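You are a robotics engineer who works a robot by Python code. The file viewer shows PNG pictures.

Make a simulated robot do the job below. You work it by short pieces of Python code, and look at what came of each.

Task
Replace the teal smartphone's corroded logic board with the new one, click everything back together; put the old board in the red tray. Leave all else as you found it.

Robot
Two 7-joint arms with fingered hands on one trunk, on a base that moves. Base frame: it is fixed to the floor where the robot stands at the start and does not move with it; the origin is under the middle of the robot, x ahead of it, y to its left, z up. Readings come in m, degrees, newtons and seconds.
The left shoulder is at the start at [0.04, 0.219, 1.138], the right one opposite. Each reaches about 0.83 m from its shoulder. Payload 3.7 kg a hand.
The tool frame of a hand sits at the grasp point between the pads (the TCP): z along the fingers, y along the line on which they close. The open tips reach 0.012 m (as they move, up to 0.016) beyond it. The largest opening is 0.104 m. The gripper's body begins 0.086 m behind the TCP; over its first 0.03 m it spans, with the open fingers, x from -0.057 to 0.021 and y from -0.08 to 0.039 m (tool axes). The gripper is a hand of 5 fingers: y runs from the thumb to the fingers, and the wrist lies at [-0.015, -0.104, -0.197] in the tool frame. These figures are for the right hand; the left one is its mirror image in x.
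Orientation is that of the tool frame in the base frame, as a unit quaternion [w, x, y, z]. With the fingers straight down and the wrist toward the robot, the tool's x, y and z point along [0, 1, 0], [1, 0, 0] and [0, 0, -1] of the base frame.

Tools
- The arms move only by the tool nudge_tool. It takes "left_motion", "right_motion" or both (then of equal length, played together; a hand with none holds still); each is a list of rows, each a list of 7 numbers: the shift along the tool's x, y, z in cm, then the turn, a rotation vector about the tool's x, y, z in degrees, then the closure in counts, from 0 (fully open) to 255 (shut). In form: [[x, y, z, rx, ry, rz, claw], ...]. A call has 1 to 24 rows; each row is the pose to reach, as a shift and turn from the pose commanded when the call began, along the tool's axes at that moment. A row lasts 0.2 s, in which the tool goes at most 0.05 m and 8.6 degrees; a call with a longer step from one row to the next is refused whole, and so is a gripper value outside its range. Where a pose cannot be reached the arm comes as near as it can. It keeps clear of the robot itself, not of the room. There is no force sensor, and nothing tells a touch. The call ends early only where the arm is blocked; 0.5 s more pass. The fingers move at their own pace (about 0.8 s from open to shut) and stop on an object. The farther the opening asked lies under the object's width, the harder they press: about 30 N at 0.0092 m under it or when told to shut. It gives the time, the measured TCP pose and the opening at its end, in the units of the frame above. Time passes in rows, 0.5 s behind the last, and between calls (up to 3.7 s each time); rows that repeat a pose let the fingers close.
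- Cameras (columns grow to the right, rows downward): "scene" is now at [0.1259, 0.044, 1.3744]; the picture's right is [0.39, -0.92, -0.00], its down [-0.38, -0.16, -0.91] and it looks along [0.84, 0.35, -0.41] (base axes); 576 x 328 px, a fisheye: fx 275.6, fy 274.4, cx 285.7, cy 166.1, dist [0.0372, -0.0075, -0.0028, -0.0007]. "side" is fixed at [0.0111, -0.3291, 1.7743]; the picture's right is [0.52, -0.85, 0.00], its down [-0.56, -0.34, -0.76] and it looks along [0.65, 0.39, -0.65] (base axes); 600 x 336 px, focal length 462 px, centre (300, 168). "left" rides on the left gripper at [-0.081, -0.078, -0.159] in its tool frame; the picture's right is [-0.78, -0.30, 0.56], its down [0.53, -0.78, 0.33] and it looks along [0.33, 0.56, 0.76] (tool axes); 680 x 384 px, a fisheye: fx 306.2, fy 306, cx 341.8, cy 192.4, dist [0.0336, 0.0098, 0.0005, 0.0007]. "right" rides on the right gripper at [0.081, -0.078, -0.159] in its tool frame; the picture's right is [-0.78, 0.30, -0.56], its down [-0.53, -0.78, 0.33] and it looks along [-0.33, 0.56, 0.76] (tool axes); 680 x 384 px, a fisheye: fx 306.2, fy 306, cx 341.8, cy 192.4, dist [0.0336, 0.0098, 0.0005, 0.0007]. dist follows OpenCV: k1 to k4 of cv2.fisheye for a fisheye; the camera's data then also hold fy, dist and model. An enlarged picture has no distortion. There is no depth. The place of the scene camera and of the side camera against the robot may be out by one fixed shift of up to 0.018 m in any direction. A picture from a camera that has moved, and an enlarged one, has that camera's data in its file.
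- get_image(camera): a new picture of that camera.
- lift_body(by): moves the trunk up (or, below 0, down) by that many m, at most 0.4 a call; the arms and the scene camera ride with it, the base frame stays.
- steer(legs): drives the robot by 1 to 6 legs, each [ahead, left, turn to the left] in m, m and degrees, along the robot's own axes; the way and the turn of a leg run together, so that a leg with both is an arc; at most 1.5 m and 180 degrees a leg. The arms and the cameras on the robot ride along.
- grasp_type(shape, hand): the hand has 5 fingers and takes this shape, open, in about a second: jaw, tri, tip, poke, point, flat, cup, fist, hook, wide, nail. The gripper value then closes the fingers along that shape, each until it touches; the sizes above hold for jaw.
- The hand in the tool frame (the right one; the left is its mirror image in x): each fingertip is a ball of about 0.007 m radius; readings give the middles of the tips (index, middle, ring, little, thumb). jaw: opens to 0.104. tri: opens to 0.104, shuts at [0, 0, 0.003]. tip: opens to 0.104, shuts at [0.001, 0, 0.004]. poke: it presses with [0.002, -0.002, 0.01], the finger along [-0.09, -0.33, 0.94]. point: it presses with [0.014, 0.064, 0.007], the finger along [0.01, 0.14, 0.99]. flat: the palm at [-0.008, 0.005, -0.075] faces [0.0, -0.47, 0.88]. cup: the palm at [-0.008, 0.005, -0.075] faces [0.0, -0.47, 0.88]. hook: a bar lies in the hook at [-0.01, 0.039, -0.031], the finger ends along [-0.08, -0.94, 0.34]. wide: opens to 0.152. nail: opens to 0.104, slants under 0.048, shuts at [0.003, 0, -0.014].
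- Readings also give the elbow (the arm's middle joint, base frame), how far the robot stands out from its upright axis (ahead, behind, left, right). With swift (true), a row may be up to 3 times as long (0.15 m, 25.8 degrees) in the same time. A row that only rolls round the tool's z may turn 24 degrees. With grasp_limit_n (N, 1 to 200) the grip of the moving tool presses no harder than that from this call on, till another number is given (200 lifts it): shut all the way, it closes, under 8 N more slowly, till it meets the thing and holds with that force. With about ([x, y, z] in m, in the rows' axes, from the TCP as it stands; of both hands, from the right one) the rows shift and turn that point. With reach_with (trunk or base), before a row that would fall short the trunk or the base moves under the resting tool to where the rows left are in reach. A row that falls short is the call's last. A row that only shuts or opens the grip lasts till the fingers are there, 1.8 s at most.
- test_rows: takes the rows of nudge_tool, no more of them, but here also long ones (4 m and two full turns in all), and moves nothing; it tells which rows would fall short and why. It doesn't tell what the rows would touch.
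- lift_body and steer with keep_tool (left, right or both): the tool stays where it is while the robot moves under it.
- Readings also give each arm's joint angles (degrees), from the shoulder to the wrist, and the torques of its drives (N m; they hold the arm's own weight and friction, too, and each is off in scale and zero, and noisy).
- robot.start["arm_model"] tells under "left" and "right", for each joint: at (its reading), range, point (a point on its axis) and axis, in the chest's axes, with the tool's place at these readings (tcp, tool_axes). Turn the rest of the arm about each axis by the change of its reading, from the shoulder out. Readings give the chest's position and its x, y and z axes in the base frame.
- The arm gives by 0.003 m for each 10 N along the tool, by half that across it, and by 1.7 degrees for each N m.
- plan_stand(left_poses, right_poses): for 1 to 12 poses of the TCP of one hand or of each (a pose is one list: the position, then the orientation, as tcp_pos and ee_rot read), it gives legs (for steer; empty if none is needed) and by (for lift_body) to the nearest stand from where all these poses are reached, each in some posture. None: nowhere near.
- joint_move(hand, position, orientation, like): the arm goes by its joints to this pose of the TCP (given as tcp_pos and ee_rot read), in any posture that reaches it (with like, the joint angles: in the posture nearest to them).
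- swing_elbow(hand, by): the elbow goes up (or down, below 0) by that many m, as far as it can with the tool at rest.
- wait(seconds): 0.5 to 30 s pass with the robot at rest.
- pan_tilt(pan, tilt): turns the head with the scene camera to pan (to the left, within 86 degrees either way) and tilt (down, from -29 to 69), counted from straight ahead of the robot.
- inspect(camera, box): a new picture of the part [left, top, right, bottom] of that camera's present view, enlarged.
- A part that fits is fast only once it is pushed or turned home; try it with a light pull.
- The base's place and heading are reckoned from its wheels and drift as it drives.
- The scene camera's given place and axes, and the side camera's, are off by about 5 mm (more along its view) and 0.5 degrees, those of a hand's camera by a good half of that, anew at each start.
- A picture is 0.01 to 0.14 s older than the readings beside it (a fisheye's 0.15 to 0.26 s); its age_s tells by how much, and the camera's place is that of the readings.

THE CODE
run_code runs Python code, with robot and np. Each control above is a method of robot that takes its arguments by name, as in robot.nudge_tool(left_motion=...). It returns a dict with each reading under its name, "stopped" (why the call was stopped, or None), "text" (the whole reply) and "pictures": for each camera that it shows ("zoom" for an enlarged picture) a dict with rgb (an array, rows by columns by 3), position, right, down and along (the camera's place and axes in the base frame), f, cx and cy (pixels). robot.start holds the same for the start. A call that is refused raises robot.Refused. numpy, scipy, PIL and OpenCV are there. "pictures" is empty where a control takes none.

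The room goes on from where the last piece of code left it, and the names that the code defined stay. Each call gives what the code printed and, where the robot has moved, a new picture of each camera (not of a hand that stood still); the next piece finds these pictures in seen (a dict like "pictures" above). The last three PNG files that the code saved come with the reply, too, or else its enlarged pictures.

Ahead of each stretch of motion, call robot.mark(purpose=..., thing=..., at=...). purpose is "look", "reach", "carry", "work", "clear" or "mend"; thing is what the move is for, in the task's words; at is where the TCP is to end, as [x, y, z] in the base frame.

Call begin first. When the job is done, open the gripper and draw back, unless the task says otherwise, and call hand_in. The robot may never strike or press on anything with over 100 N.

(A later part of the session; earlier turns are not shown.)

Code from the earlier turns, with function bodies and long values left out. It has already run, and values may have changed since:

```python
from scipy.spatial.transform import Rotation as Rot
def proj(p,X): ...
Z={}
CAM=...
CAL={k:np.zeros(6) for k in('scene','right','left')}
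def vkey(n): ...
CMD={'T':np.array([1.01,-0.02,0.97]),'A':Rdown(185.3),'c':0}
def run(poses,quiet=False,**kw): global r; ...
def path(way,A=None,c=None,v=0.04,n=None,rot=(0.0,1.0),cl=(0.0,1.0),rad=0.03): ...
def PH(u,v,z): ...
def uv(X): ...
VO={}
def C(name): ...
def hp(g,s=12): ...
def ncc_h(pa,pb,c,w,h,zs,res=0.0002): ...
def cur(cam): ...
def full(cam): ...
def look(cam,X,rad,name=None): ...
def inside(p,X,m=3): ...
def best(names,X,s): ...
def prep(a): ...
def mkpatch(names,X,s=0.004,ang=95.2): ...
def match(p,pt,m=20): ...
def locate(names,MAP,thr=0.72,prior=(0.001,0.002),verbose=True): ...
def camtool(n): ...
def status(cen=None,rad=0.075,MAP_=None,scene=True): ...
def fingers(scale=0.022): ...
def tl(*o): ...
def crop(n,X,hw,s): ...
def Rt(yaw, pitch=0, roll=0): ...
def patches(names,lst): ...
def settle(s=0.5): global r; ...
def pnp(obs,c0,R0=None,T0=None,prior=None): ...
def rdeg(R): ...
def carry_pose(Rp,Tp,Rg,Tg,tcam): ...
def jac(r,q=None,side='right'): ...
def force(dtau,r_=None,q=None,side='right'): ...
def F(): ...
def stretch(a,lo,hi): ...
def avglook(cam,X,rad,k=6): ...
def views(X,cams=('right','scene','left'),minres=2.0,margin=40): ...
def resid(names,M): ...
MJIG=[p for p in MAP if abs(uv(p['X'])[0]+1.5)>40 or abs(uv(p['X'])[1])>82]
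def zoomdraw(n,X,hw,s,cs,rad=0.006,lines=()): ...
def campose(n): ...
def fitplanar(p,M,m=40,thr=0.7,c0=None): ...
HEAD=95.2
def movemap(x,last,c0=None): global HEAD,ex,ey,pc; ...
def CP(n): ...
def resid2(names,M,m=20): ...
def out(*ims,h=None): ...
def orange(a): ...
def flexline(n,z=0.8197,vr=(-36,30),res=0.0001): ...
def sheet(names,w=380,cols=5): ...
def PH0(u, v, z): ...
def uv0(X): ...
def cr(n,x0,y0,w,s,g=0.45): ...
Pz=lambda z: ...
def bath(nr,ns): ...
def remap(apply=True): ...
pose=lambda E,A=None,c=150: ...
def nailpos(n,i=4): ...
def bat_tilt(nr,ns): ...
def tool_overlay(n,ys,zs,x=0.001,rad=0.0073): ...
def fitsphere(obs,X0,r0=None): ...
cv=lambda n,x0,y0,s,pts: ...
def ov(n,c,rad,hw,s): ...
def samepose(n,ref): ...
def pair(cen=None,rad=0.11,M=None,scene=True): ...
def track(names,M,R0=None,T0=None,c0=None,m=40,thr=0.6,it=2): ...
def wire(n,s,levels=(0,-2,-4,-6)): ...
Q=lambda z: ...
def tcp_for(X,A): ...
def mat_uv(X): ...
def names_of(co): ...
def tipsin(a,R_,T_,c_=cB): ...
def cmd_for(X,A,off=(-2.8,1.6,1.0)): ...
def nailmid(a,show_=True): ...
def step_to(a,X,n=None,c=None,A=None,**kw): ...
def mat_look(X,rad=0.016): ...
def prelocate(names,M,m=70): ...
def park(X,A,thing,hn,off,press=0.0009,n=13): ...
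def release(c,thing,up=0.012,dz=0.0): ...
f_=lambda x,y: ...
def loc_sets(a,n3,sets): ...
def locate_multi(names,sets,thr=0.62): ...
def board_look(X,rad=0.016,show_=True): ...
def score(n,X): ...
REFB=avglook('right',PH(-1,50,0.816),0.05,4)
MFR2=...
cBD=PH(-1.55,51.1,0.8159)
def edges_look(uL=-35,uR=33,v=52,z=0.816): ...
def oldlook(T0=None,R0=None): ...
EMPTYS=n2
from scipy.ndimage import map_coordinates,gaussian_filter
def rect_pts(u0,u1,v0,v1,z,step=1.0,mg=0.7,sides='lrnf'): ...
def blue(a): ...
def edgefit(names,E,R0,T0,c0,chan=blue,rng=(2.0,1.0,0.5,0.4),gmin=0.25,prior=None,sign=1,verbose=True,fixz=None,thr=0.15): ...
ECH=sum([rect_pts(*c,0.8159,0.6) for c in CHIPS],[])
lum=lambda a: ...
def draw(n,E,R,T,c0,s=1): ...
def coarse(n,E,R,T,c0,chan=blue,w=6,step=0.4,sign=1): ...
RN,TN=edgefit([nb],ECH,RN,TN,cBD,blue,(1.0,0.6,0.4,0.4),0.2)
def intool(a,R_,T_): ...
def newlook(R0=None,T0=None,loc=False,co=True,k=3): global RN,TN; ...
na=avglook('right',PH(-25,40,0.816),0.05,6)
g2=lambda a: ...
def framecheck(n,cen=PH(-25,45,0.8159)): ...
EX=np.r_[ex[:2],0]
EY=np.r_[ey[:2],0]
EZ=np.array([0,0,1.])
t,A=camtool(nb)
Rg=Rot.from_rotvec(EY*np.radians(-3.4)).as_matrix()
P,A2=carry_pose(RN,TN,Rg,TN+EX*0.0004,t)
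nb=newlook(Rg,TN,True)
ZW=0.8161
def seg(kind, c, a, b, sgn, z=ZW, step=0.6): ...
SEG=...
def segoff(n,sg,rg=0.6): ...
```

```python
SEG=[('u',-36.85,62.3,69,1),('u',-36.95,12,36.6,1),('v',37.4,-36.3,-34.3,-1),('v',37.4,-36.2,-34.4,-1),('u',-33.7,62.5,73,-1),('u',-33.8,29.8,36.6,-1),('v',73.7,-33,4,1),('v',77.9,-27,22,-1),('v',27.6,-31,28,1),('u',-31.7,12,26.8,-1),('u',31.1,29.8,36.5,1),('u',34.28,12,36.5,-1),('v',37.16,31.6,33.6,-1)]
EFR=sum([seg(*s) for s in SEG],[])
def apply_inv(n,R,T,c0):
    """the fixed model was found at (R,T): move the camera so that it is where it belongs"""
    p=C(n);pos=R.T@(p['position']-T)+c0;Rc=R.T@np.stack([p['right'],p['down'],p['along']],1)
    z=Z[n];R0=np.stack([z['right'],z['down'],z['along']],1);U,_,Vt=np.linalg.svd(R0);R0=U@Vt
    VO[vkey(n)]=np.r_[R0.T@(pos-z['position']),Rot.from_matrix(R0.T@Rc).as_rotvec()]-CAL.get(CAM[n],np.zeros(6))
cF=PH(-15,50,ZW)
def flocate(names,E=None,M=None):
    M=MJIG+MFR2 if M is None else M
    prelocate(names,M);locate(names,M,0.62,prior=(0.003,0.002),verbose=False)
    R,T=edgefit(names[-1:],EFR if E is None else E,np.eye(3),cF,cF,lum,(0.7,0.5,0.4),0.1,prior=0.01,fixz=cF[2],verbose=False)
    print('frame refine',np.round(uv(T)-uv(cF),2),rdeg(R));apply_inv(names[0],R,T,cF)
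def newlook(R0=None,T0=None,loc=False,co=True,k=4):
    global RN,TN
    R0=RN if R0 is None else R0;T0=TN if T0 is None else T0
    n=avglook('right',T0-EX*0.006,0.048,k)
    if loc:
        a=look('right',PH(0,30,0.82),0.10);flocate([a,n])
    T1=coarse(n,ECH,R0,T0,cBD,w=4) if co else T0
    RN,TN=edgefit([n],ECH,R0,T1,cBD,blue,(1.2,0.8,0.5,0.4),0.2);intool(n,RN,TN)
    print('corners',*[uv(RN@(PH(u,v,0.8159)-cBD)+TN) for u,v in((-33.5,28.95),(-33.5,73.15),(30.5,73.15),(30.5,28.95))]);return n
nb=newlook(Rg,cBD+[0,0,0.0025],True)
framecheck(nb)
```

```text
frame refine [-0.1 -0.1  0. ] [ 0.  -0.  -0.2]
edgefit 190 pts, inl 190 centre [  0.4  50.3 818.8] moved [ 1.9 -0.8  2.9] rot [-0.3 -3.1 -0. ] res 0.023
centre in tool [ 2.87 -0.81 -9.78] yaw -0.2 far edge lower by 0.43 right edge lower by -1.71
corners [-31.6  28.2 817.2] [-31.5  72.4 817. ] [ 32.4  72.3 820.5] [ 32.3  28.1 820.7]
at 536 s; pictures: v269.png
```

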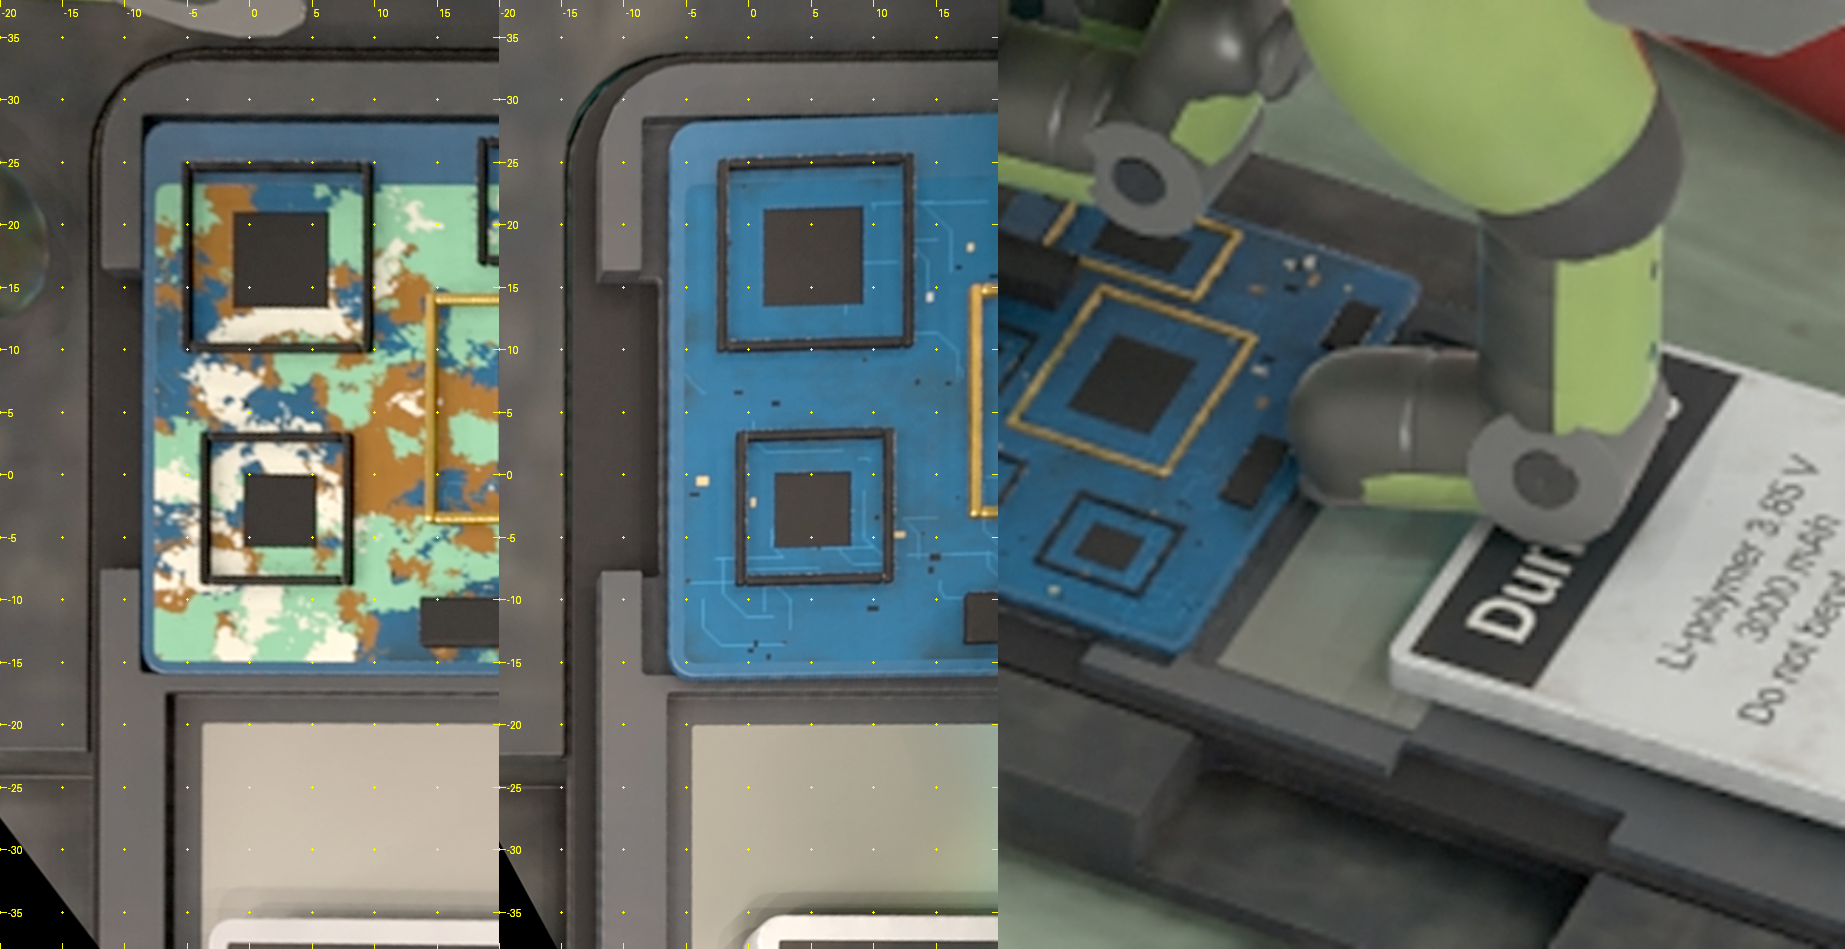

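```python
P=CMD['T']+(EY*1.0-EX*0.6)/1000
robot.mark(purpose='carry',thing='new logic board',at=[float(x) for x in P-EZ*0.0005])
run([(P,CMD['A'],172),(P-EZ*0.0005,CMD['A'],172),(P-EZ*0.0005,CMD['A'],172)]);F()
nb=newlook(None,None,True)
framecheck(nb)
```

```text
t 536.9 stop None tcp [1.0662 0.1208 0.8086] err mm [-1.2  0.2  0.5] deg [-0.26  0.32  0.13] w 0.0374 
  tips [0.0012, 0.0258, -0.0146] [-0.0088, -0.004, -0.0508] [0.0004, -0.0271, -0.015] 
  q [70.7, 67.2, -90.7, 105.0, 44.2, -50.8, 58.6] tau [8.35, 3.36, 6.73, 1.02, -0.53, 0.44, -0.06] chest [0.7901, -0.4231, 1.1374]
  F [ 0.3 10.1 -7.5]
frame refine [-0.1 -0.2  0. ] [-0.  -0.  -0.3]
edgefit 190 pts, inl 190 centre [ -0.3  50.6 818.2] moved [ 1.2 -0.5  2.3] rot [-0.1 -2.7  0.1] res 0.023
centre in tool [ 2.87 -0.77 -9.71] yaw -0.17 far edge lower by 0.33 right edge lower by -1.38
corners [-32.2  28.4 816.8] [-32.2  72.6 816.7] [ 31.7  72.7 819.7] [ 31.8  28.5 819.8]
at 537 s; pictures: scene, side, v270.png
```

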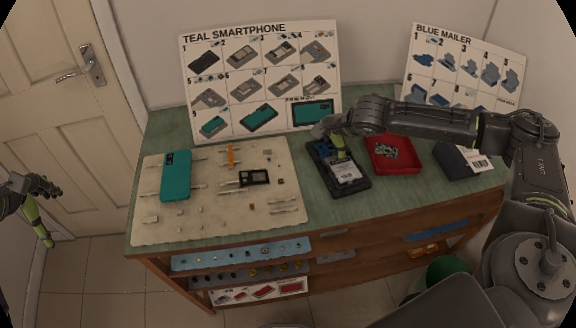

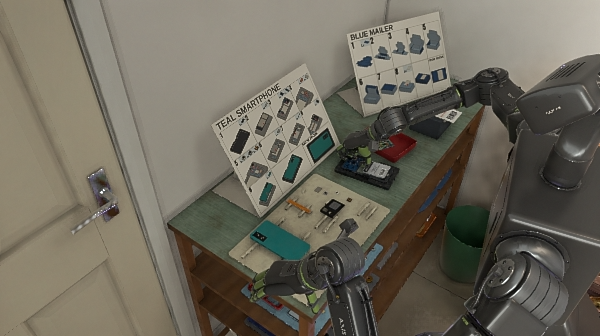

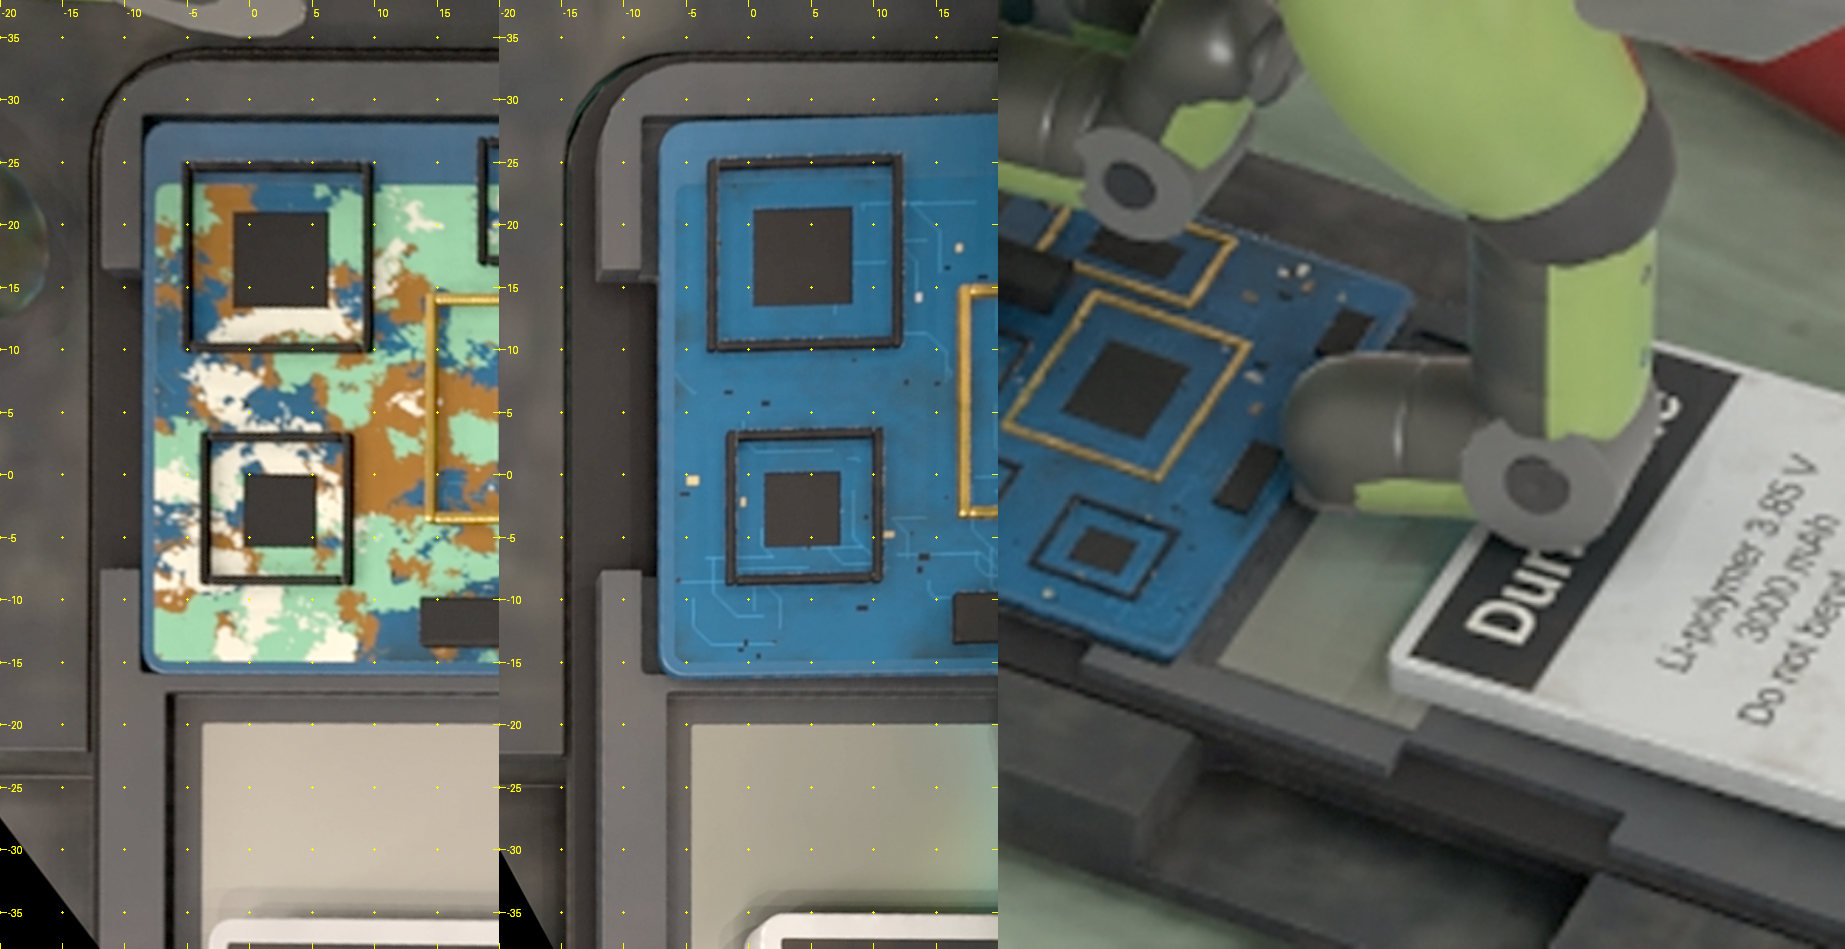

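```python
P=CMD['T']+(EY*0.7-EX*0.5)/1000
robot.mark(purpose='carry',thing='new logic board',at=[float(x) for x in P])
run([(P,CMD['A'],172),(P,CMD['A'],172)]);F()
nb=newlook(None,None,True)
framecheck(nb)
```

```text
t 537.4 stop None tcp [1.0662 0.121  0.8085] err mm [-0.6 -0.3  0.4] deg [-0.26  0.32  0.13] w 0.0372 
  tips [0.0012, 0.0258, -0.0146] [-0.0088, -0.004, -0.0508] [0.0004, -0.0271, -0.015] 
  q [70.7, 67.2, -90.7, 104.9, 44.2, -50.8, 58.6] tau [8.56, 3.55, 6.34, 1.66, -0.51, 0.43, -0.01] chest [0.7904, -0.4241, 1.1367]
  F [ 0.1  9.7 -7.5]
frame refine [-0.1 -0.2  0. ] [-0.1  0.  -0.3]
edgefit 192 pts, inl 192 centre [ -0.4  50.9 818. ] moved [ 1.1 -0.2  2.1] rot [ 0.9 -1.7  0.1] res 0.023
centre in tool [ 2.95 -1.36 -9.94] yaw -0.11 far edge lower by -0.54 right edge lower by -0.47
corners [-32.3  28.7 816.7] [-32.4  72.9 817.4] [ 31.6  73.  819.4] [ 31.7  28.8 818.7]
at 537 s; pictures: scene, side, v271.png
```

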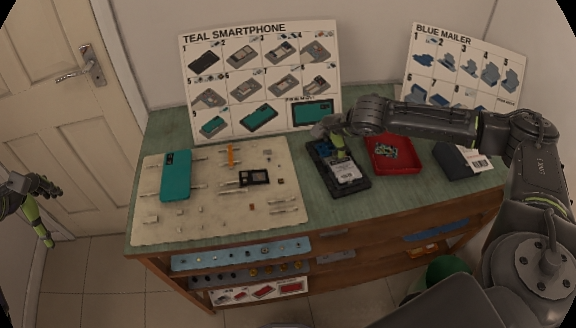

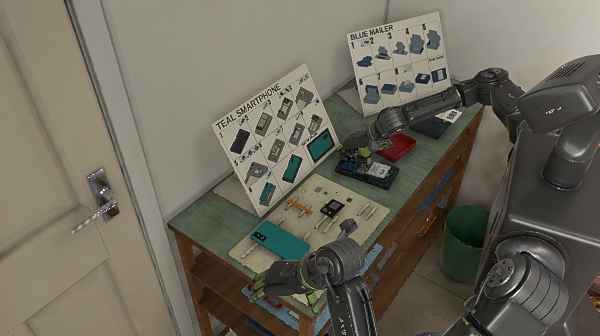

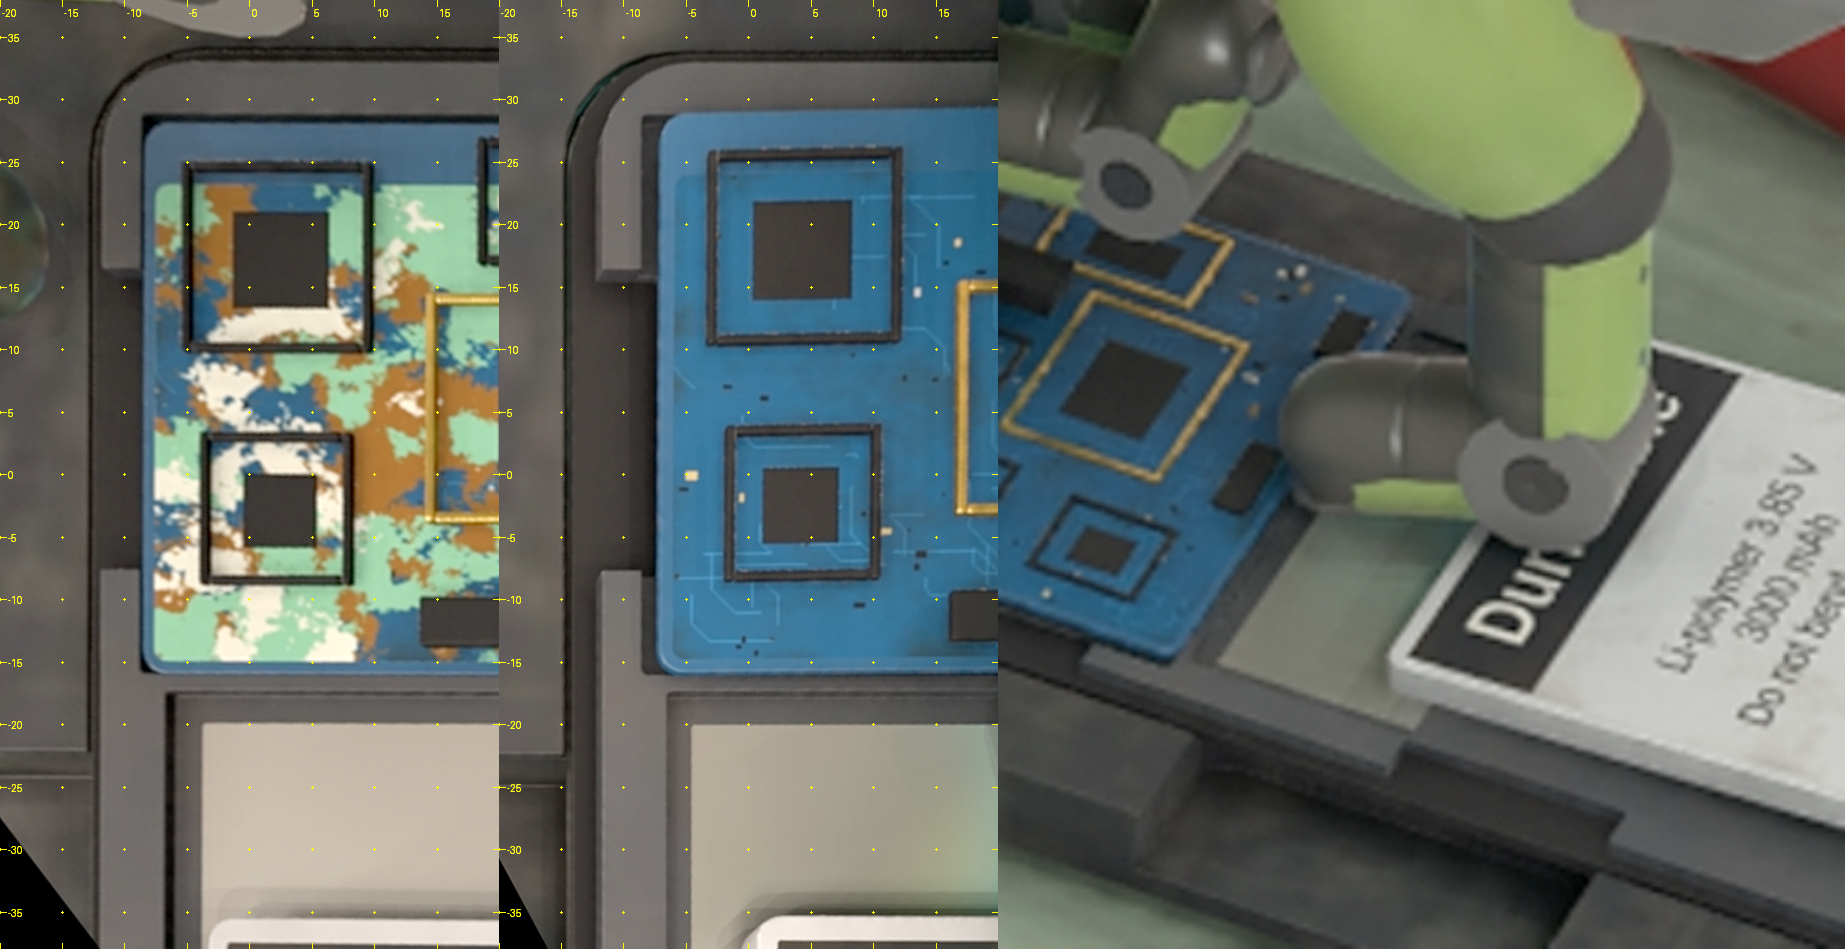

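```python
P=CMD['T']+(-EX*1.0+EZ*0.3)/1000
robot.mark(purpose='carry',thing='new logic board',at=[float(x) for x in P])
run([(P,CMD['A'],172),(P,CMD['A'],172)]);F()
nb=newlook(None,None,True)
framecheck(nb)
```

```text
t 538.1 stop None tcp [1.064  0.1202 0.8089] err mm [-1.8 -1.1  0.5] deg [-0.26  0.32  0.25] w 0.0372 
  tips [0.0017, 0.026, -0.0141] [-0.0088, -0.004, -0.0508] [0.0004, -0.0271, -0.015] 
  q [70.7, 67.0, -90.6, 105.0, 44.2, -51.0, 58.7] tau [8.69, 3.24, 6.71, 1.9, -0.53, 0.28, 0.03] chest [0.7905, -0.4237, 1.1367]
  F [ 0.4  8.5 -6. ]
frame refine [-0.2 -0.1  0. ] [-0.1  0.  -0.1]
edgefit 192 pts, inl 192 centre [ -1.3  51.2 818.2] moved [0.2 0.1 2.3] rot [ 0.7 -2.4 -0. ] res 0.024
centre in tool [ 2.95 -1.27 -9.83] yaw -0.11 far edge lower by -0.39 right edge lower by -0.98
corners [-33.2  29.1 816.6] [-33.2  73.3 817.1] [ 30.7  73.3 819.8] [ 30.7  29.1 819.3]
at 538 s; pictures: scene, side, v272.png
```

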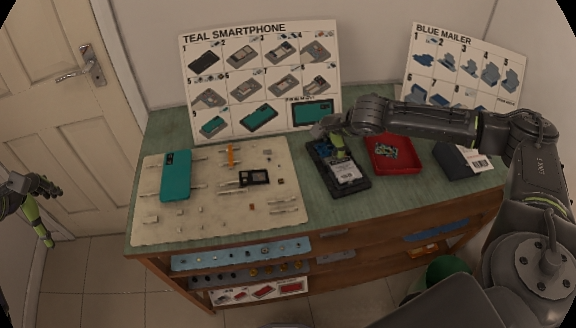

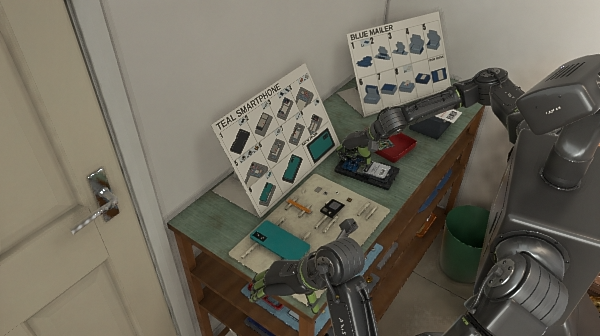

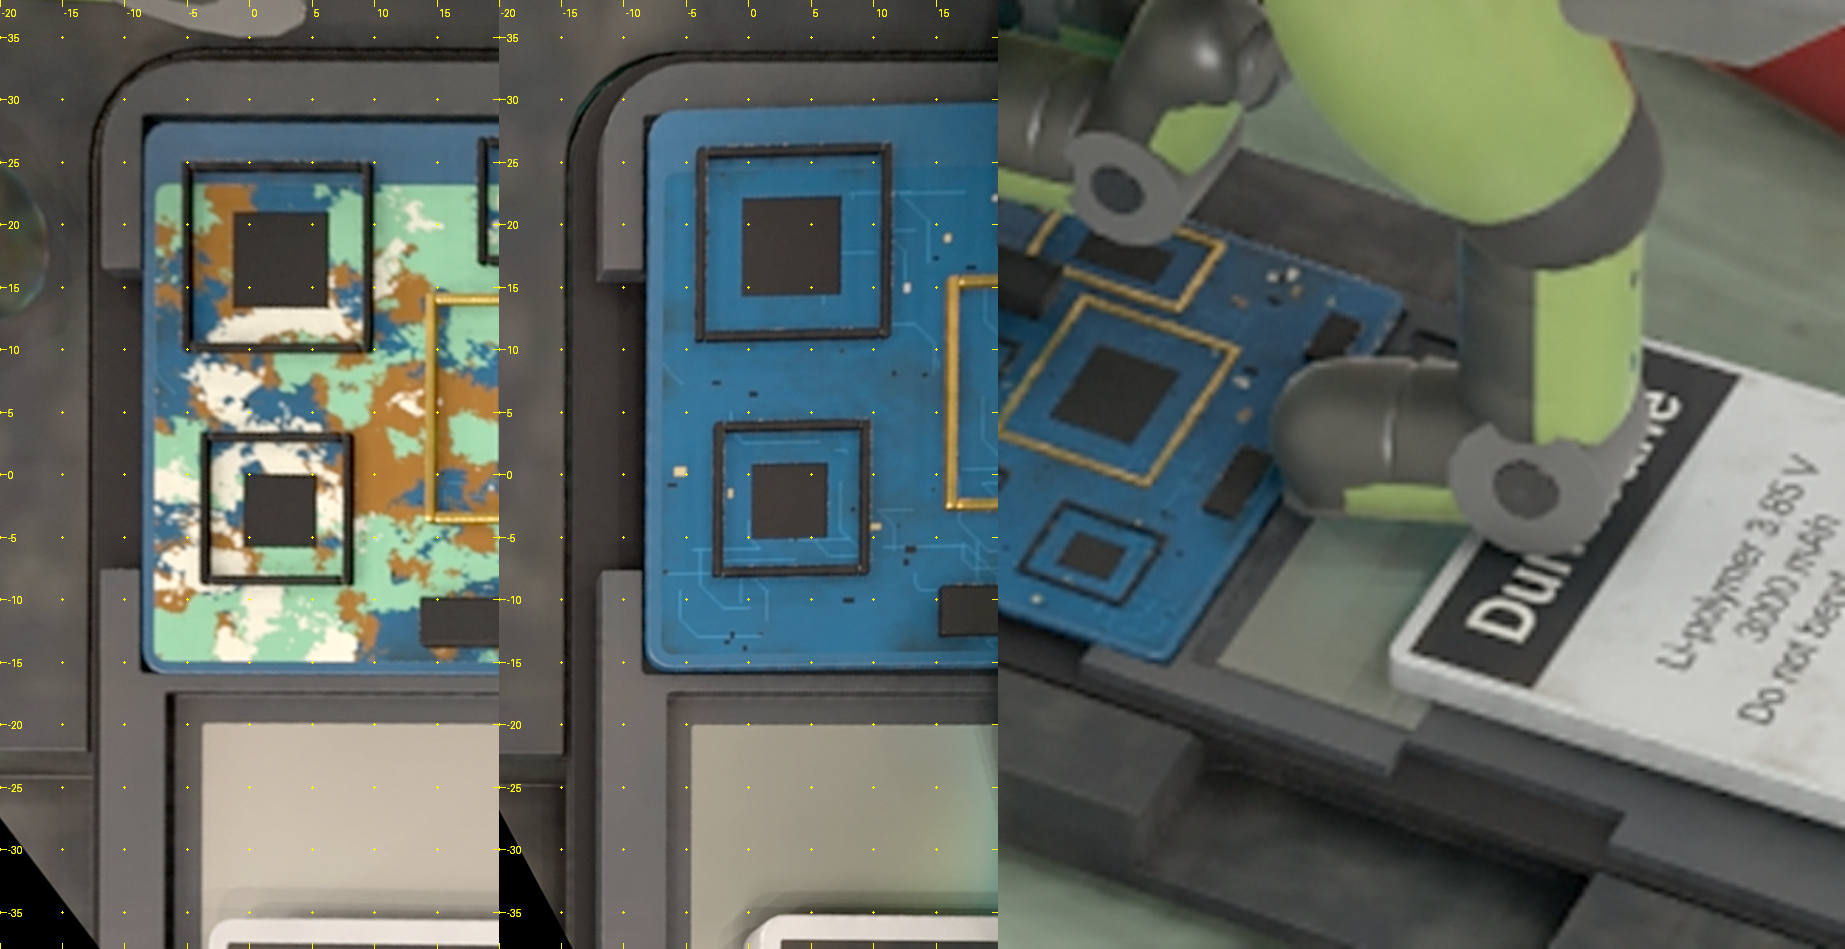

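```python
P0=CMD['T'].copy();A0=CMD['A'].copy();AV0=Rt(HEAD)
robot.mark(purpose='clear',thing='new logic board',at=[float(x) for x in P0+EZ*0.011])
run([(P0,A0,155),(P0,A0,148),(P0+EZ*0.003,A0,148)]+[(P0+EZ*z,Rot.from_matrix(A0).as_matrix()@Rot.from_rotvec(Rot.from_matrix(A0.T@AV0).as_rotvec()*s).as_matrix(),148) for z,s in((0.007,0.5),(0.011,1))]);F()
nb=newlook(np.eye(3),cBD+EZ*0.0008,True)
framecheck(nb)
```

```text
t 539.8 stop None tcp [1.0638 0.1193 0.8193] err mm [-2.  -2.  -0.1] deg [ 0.11  0.23 -0.07] w 0.043 
  tips [0.0008, 0.0287, -0.0137] [-0.0091, -0.0035, -0.0478] [0.0002, -0.0297, -0.0145] 
  q [73.7, 68.1, -92.4, 105.6, 47.1, -50.2, 57.9] tau [8.67, 3.55, 7.01, 1.21, -0.49, 0.35, -0.04] chest [0.7905, -0.4236, 1.1367]
  F [ 0.4  8.7 -5.8]
frame refine [-0.2 -0.1  0. ] [-0.2  0.  -0.1]
edgefit 212 pts, inl 212 centre [ -1.8  51.4 816.5] moved [-0.3  0.3  0.6] rot [ 0.2  0.9 -0.1] res 0.022
centre in tool [ 2.77 -1.31  1.89] yaw -0.21 far edge lower by -0.05 right edge lower by 0.94
corners [-33.8  29.3 816.9] [-33.7  73.5 817. ] [ 30.3  73.4 816.1] [ 30.2  29.2 815.9]
at 540 s; pictures: scene, right, side, v273.png
```

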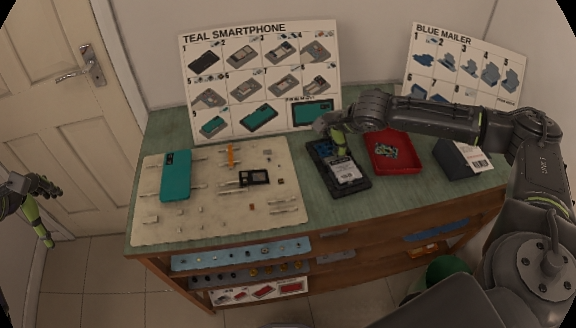

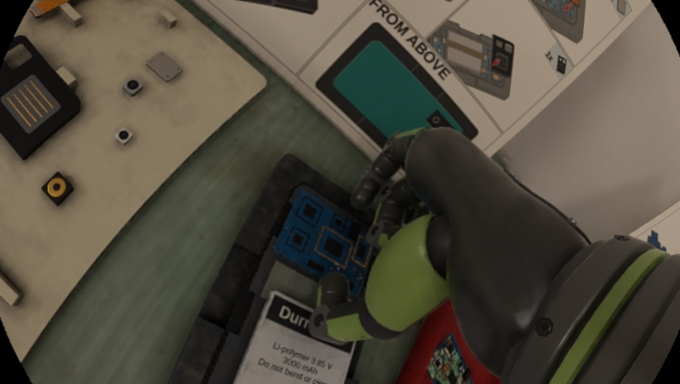

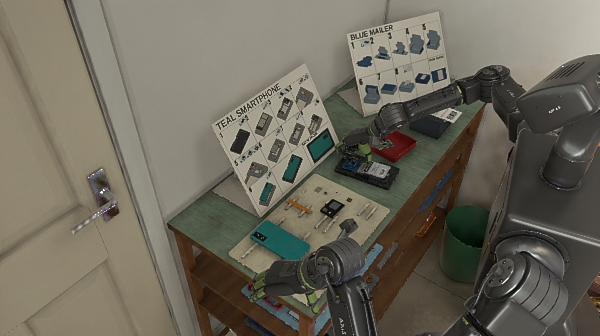

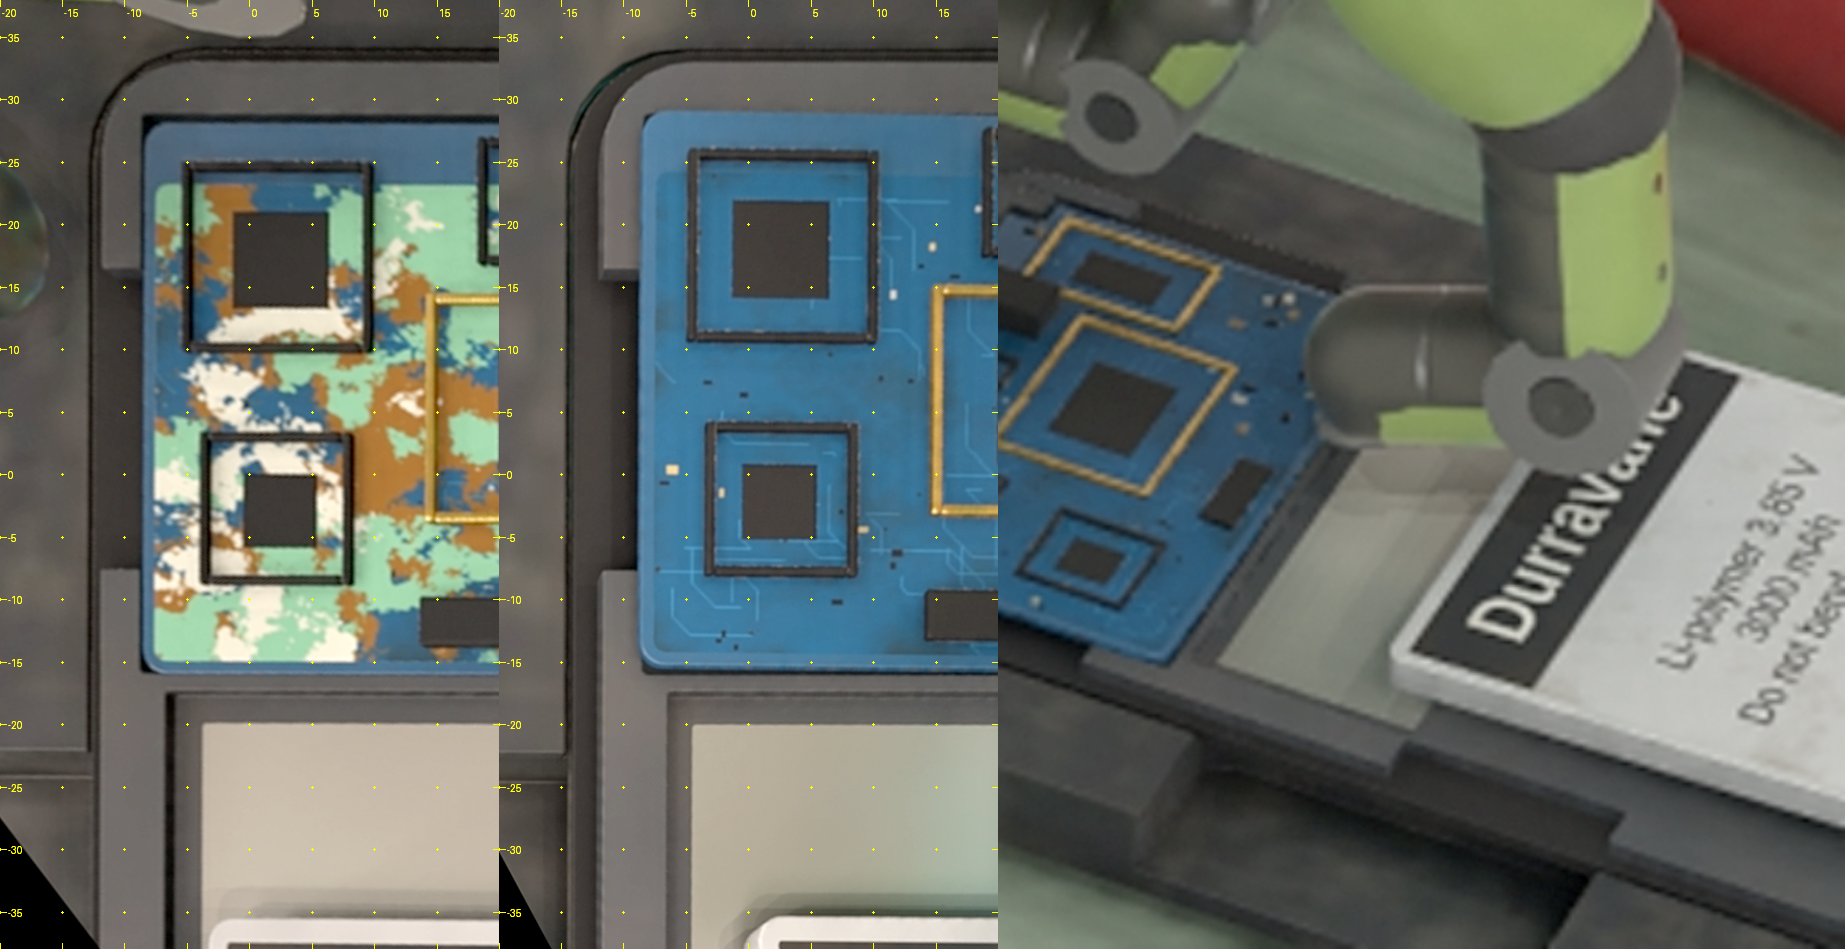

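```python
X=PH(-2.5,50.8,0.8165)
P=CMD['T']+X-nailmid(nb,False)
robot.mark(purpose='work',thing='new logic board',at=[float(x) for x in P-EZ*0.002])
run([(CMD['T'],AV0,205),(P+EZ*0.008,AV0,250),(P+EZ*0.004,AV0,250),(P+EZ*0.001,AV0,250),(P-EZ*0.001,AV0,250),(P-EZ*0.002,AV0,250),(P-EZ*0.002+EX*0.001,AV0,250),(P-EZ*0.002+EX*0.002,AV0,250)],grasp_limit_n=5);F()
nb=newlook(np.eye(3),cBD+EZ*0.0004,True);nailmid(nb)
framecheck(nb)
```

```text
t 542.9 stop None tcp [1.0657 0.1189 0.8082] err mm [-1.2 -1.9  0.7] deg [ 0.11  0.23 -0.07] w 0.0023 
  tips [0.0047, 0.0079, -0.0138] [-0.0091, -0.0035, -0.0478] [0.0015, -0.009, -0.0151] 
  q [72.1, 67.7, -92.5, 104.8, 45.6, -48.9, 58.8] tau [7.98, 3.36, 5.99, 0.37, -0.41, 0.16, -0.11] chest [0.7902, -0.4243, 1.1367]
  F [ 0.8  9.7 -9.1]
frame refine [-0.2 -0.1  0. ] [-0.2  0.   0. ]
edgefit 114 pts, inl 111 centre [ -1.8  51.  816.6] moved [-0.3 -0.1  0.7] rot [-0.   0.8 -0. ] res 0.018
centre in tool [ 3.35 -0.65 -8.69] yaw -0.02 far edge lower by 0.18 right edge lower by 0.85
corners [-33.7  28.9 817.1] [-33.7  73.1 817.1] [ 30.3  73.  816.2] [ 30.2  28.8 816.2]
nail mid [ -0.9  50.3 816. ] h 0.1 rot [-0.16 -0.02  0.03]
at 543 s; pictures: scene, right, side, v274.png
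```

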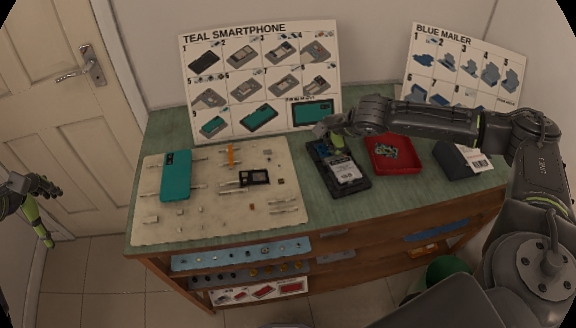

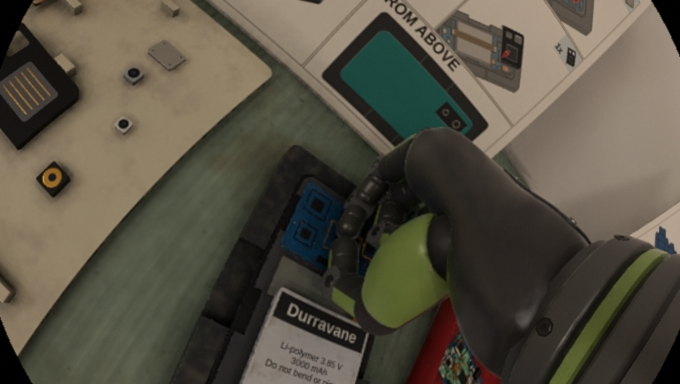

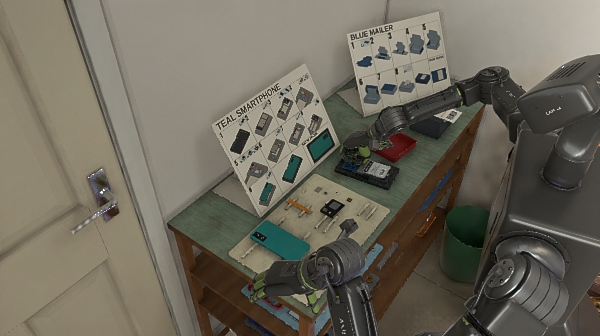

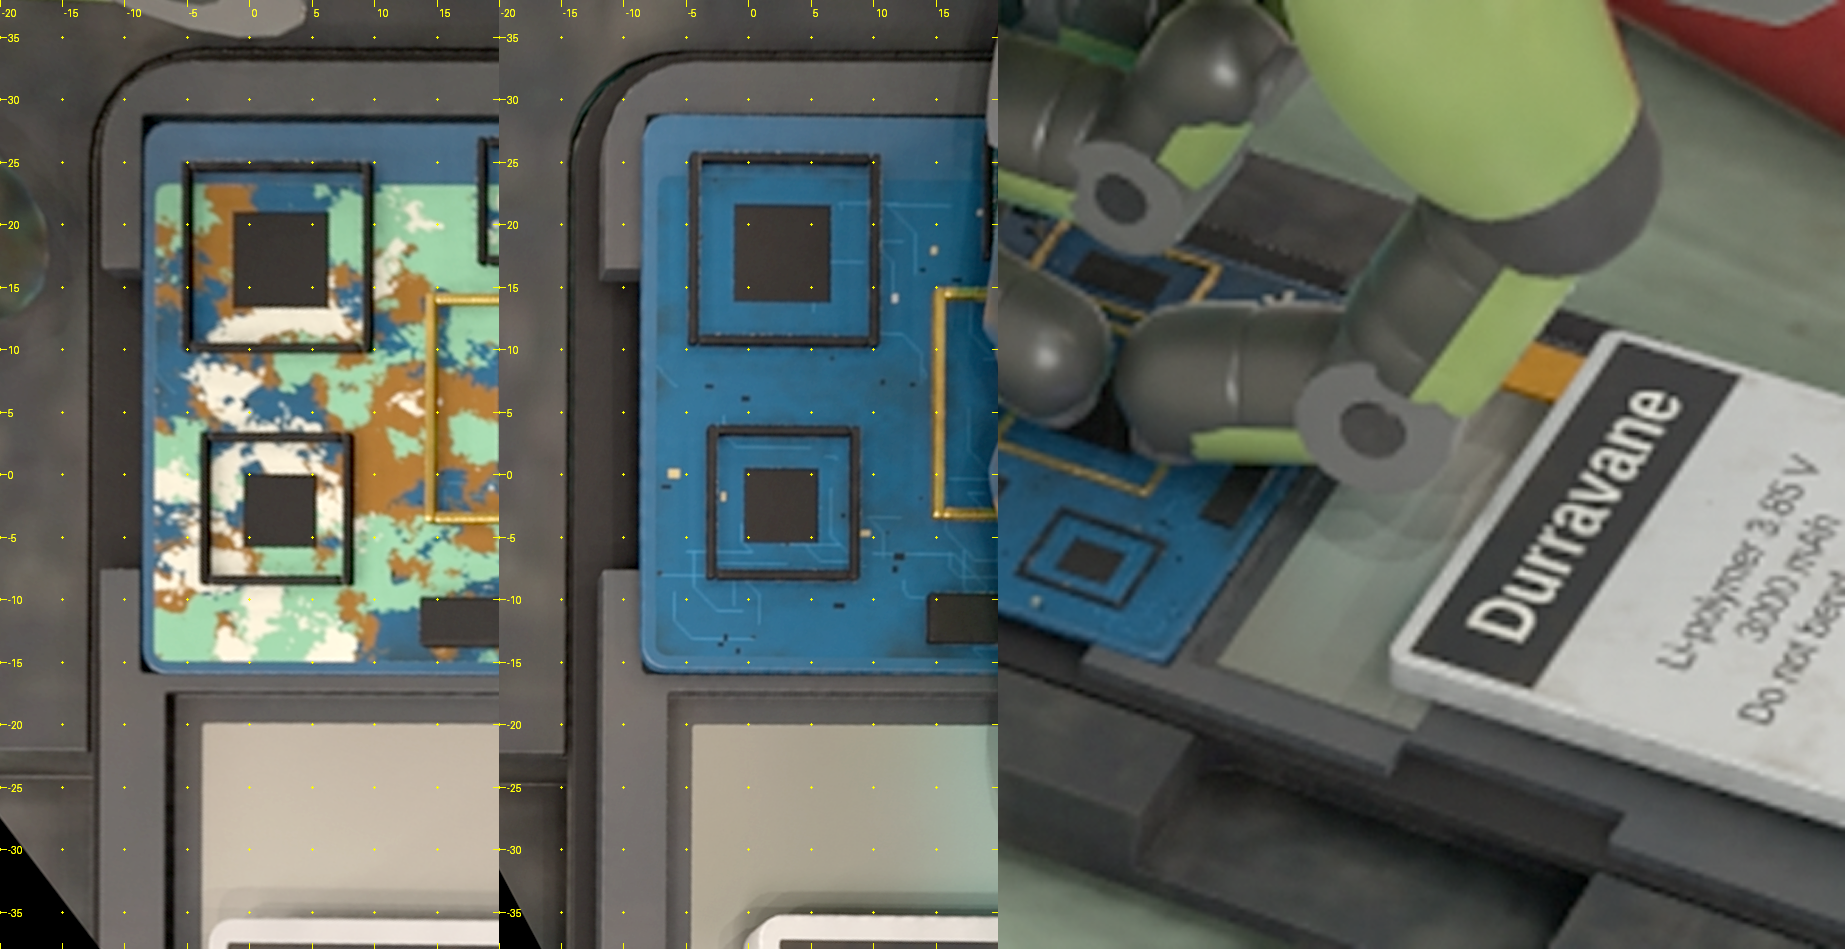

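```python
P=CMD['T']+(EX*2.0+EY*0.3-EZ*0.3)/1000
robot.mark(purpose='work',thing='new logic board',at=[float(x) for x in P])
run([(CMD['T']*0.5+P*0.5,AV0,250),(P,AV0,250)]);F()
nb=newlook(np.eye(3),cBD+EZ*0.0004,True);nailmid(nb)
framecheck(nb)
```

```text
t 543.5 stop None tcp [1.0657 0.1199 0.8087] err mm [-3.2 -1.3  1.5] deg [0.11 0.12 0.15] w 0.0027 
  tips [0.0047, 0.0079, -0.0138] [-0.0098, -0.0035, -0.0473] [0.0015, -0.009, -0.0151] 
  q [72.1, 67.7, -92.5, 104.5, 45.9, -48.5, 58.4] tau [7.47, 5.09, 5.87, -0.56, -0.79, -0.1, -0.11] chest [0.7899, -0.4245, 1.1367]
  F [  2.6  11.6 -10.4]
frame refine [-0.2 -0.1  0. ] [-0.2  0.  -0.2]
edgefit 120 pts, inl 115 centre [ -1.   51.7 815.9] moved [0.5 0.6 0. ] rot [ 0.1 -0.   0.2] res 0.019
centre in tool [ 2.85  0.5  -7.56] yaw -0.07 far edge lower by 0.21 right edge lower by -0.24
corners [-32.9  29.5 815.9] [-33.   73.7 815.9] [ 31.   73.9 815.9] [ 31.1  29.7 815.9]
nail mid [ -0.6  49.9 816.3] h 0.4 rot [-0.27  0.2  -0.28]
at 544 s; pictures: scene, side, v275.png
```

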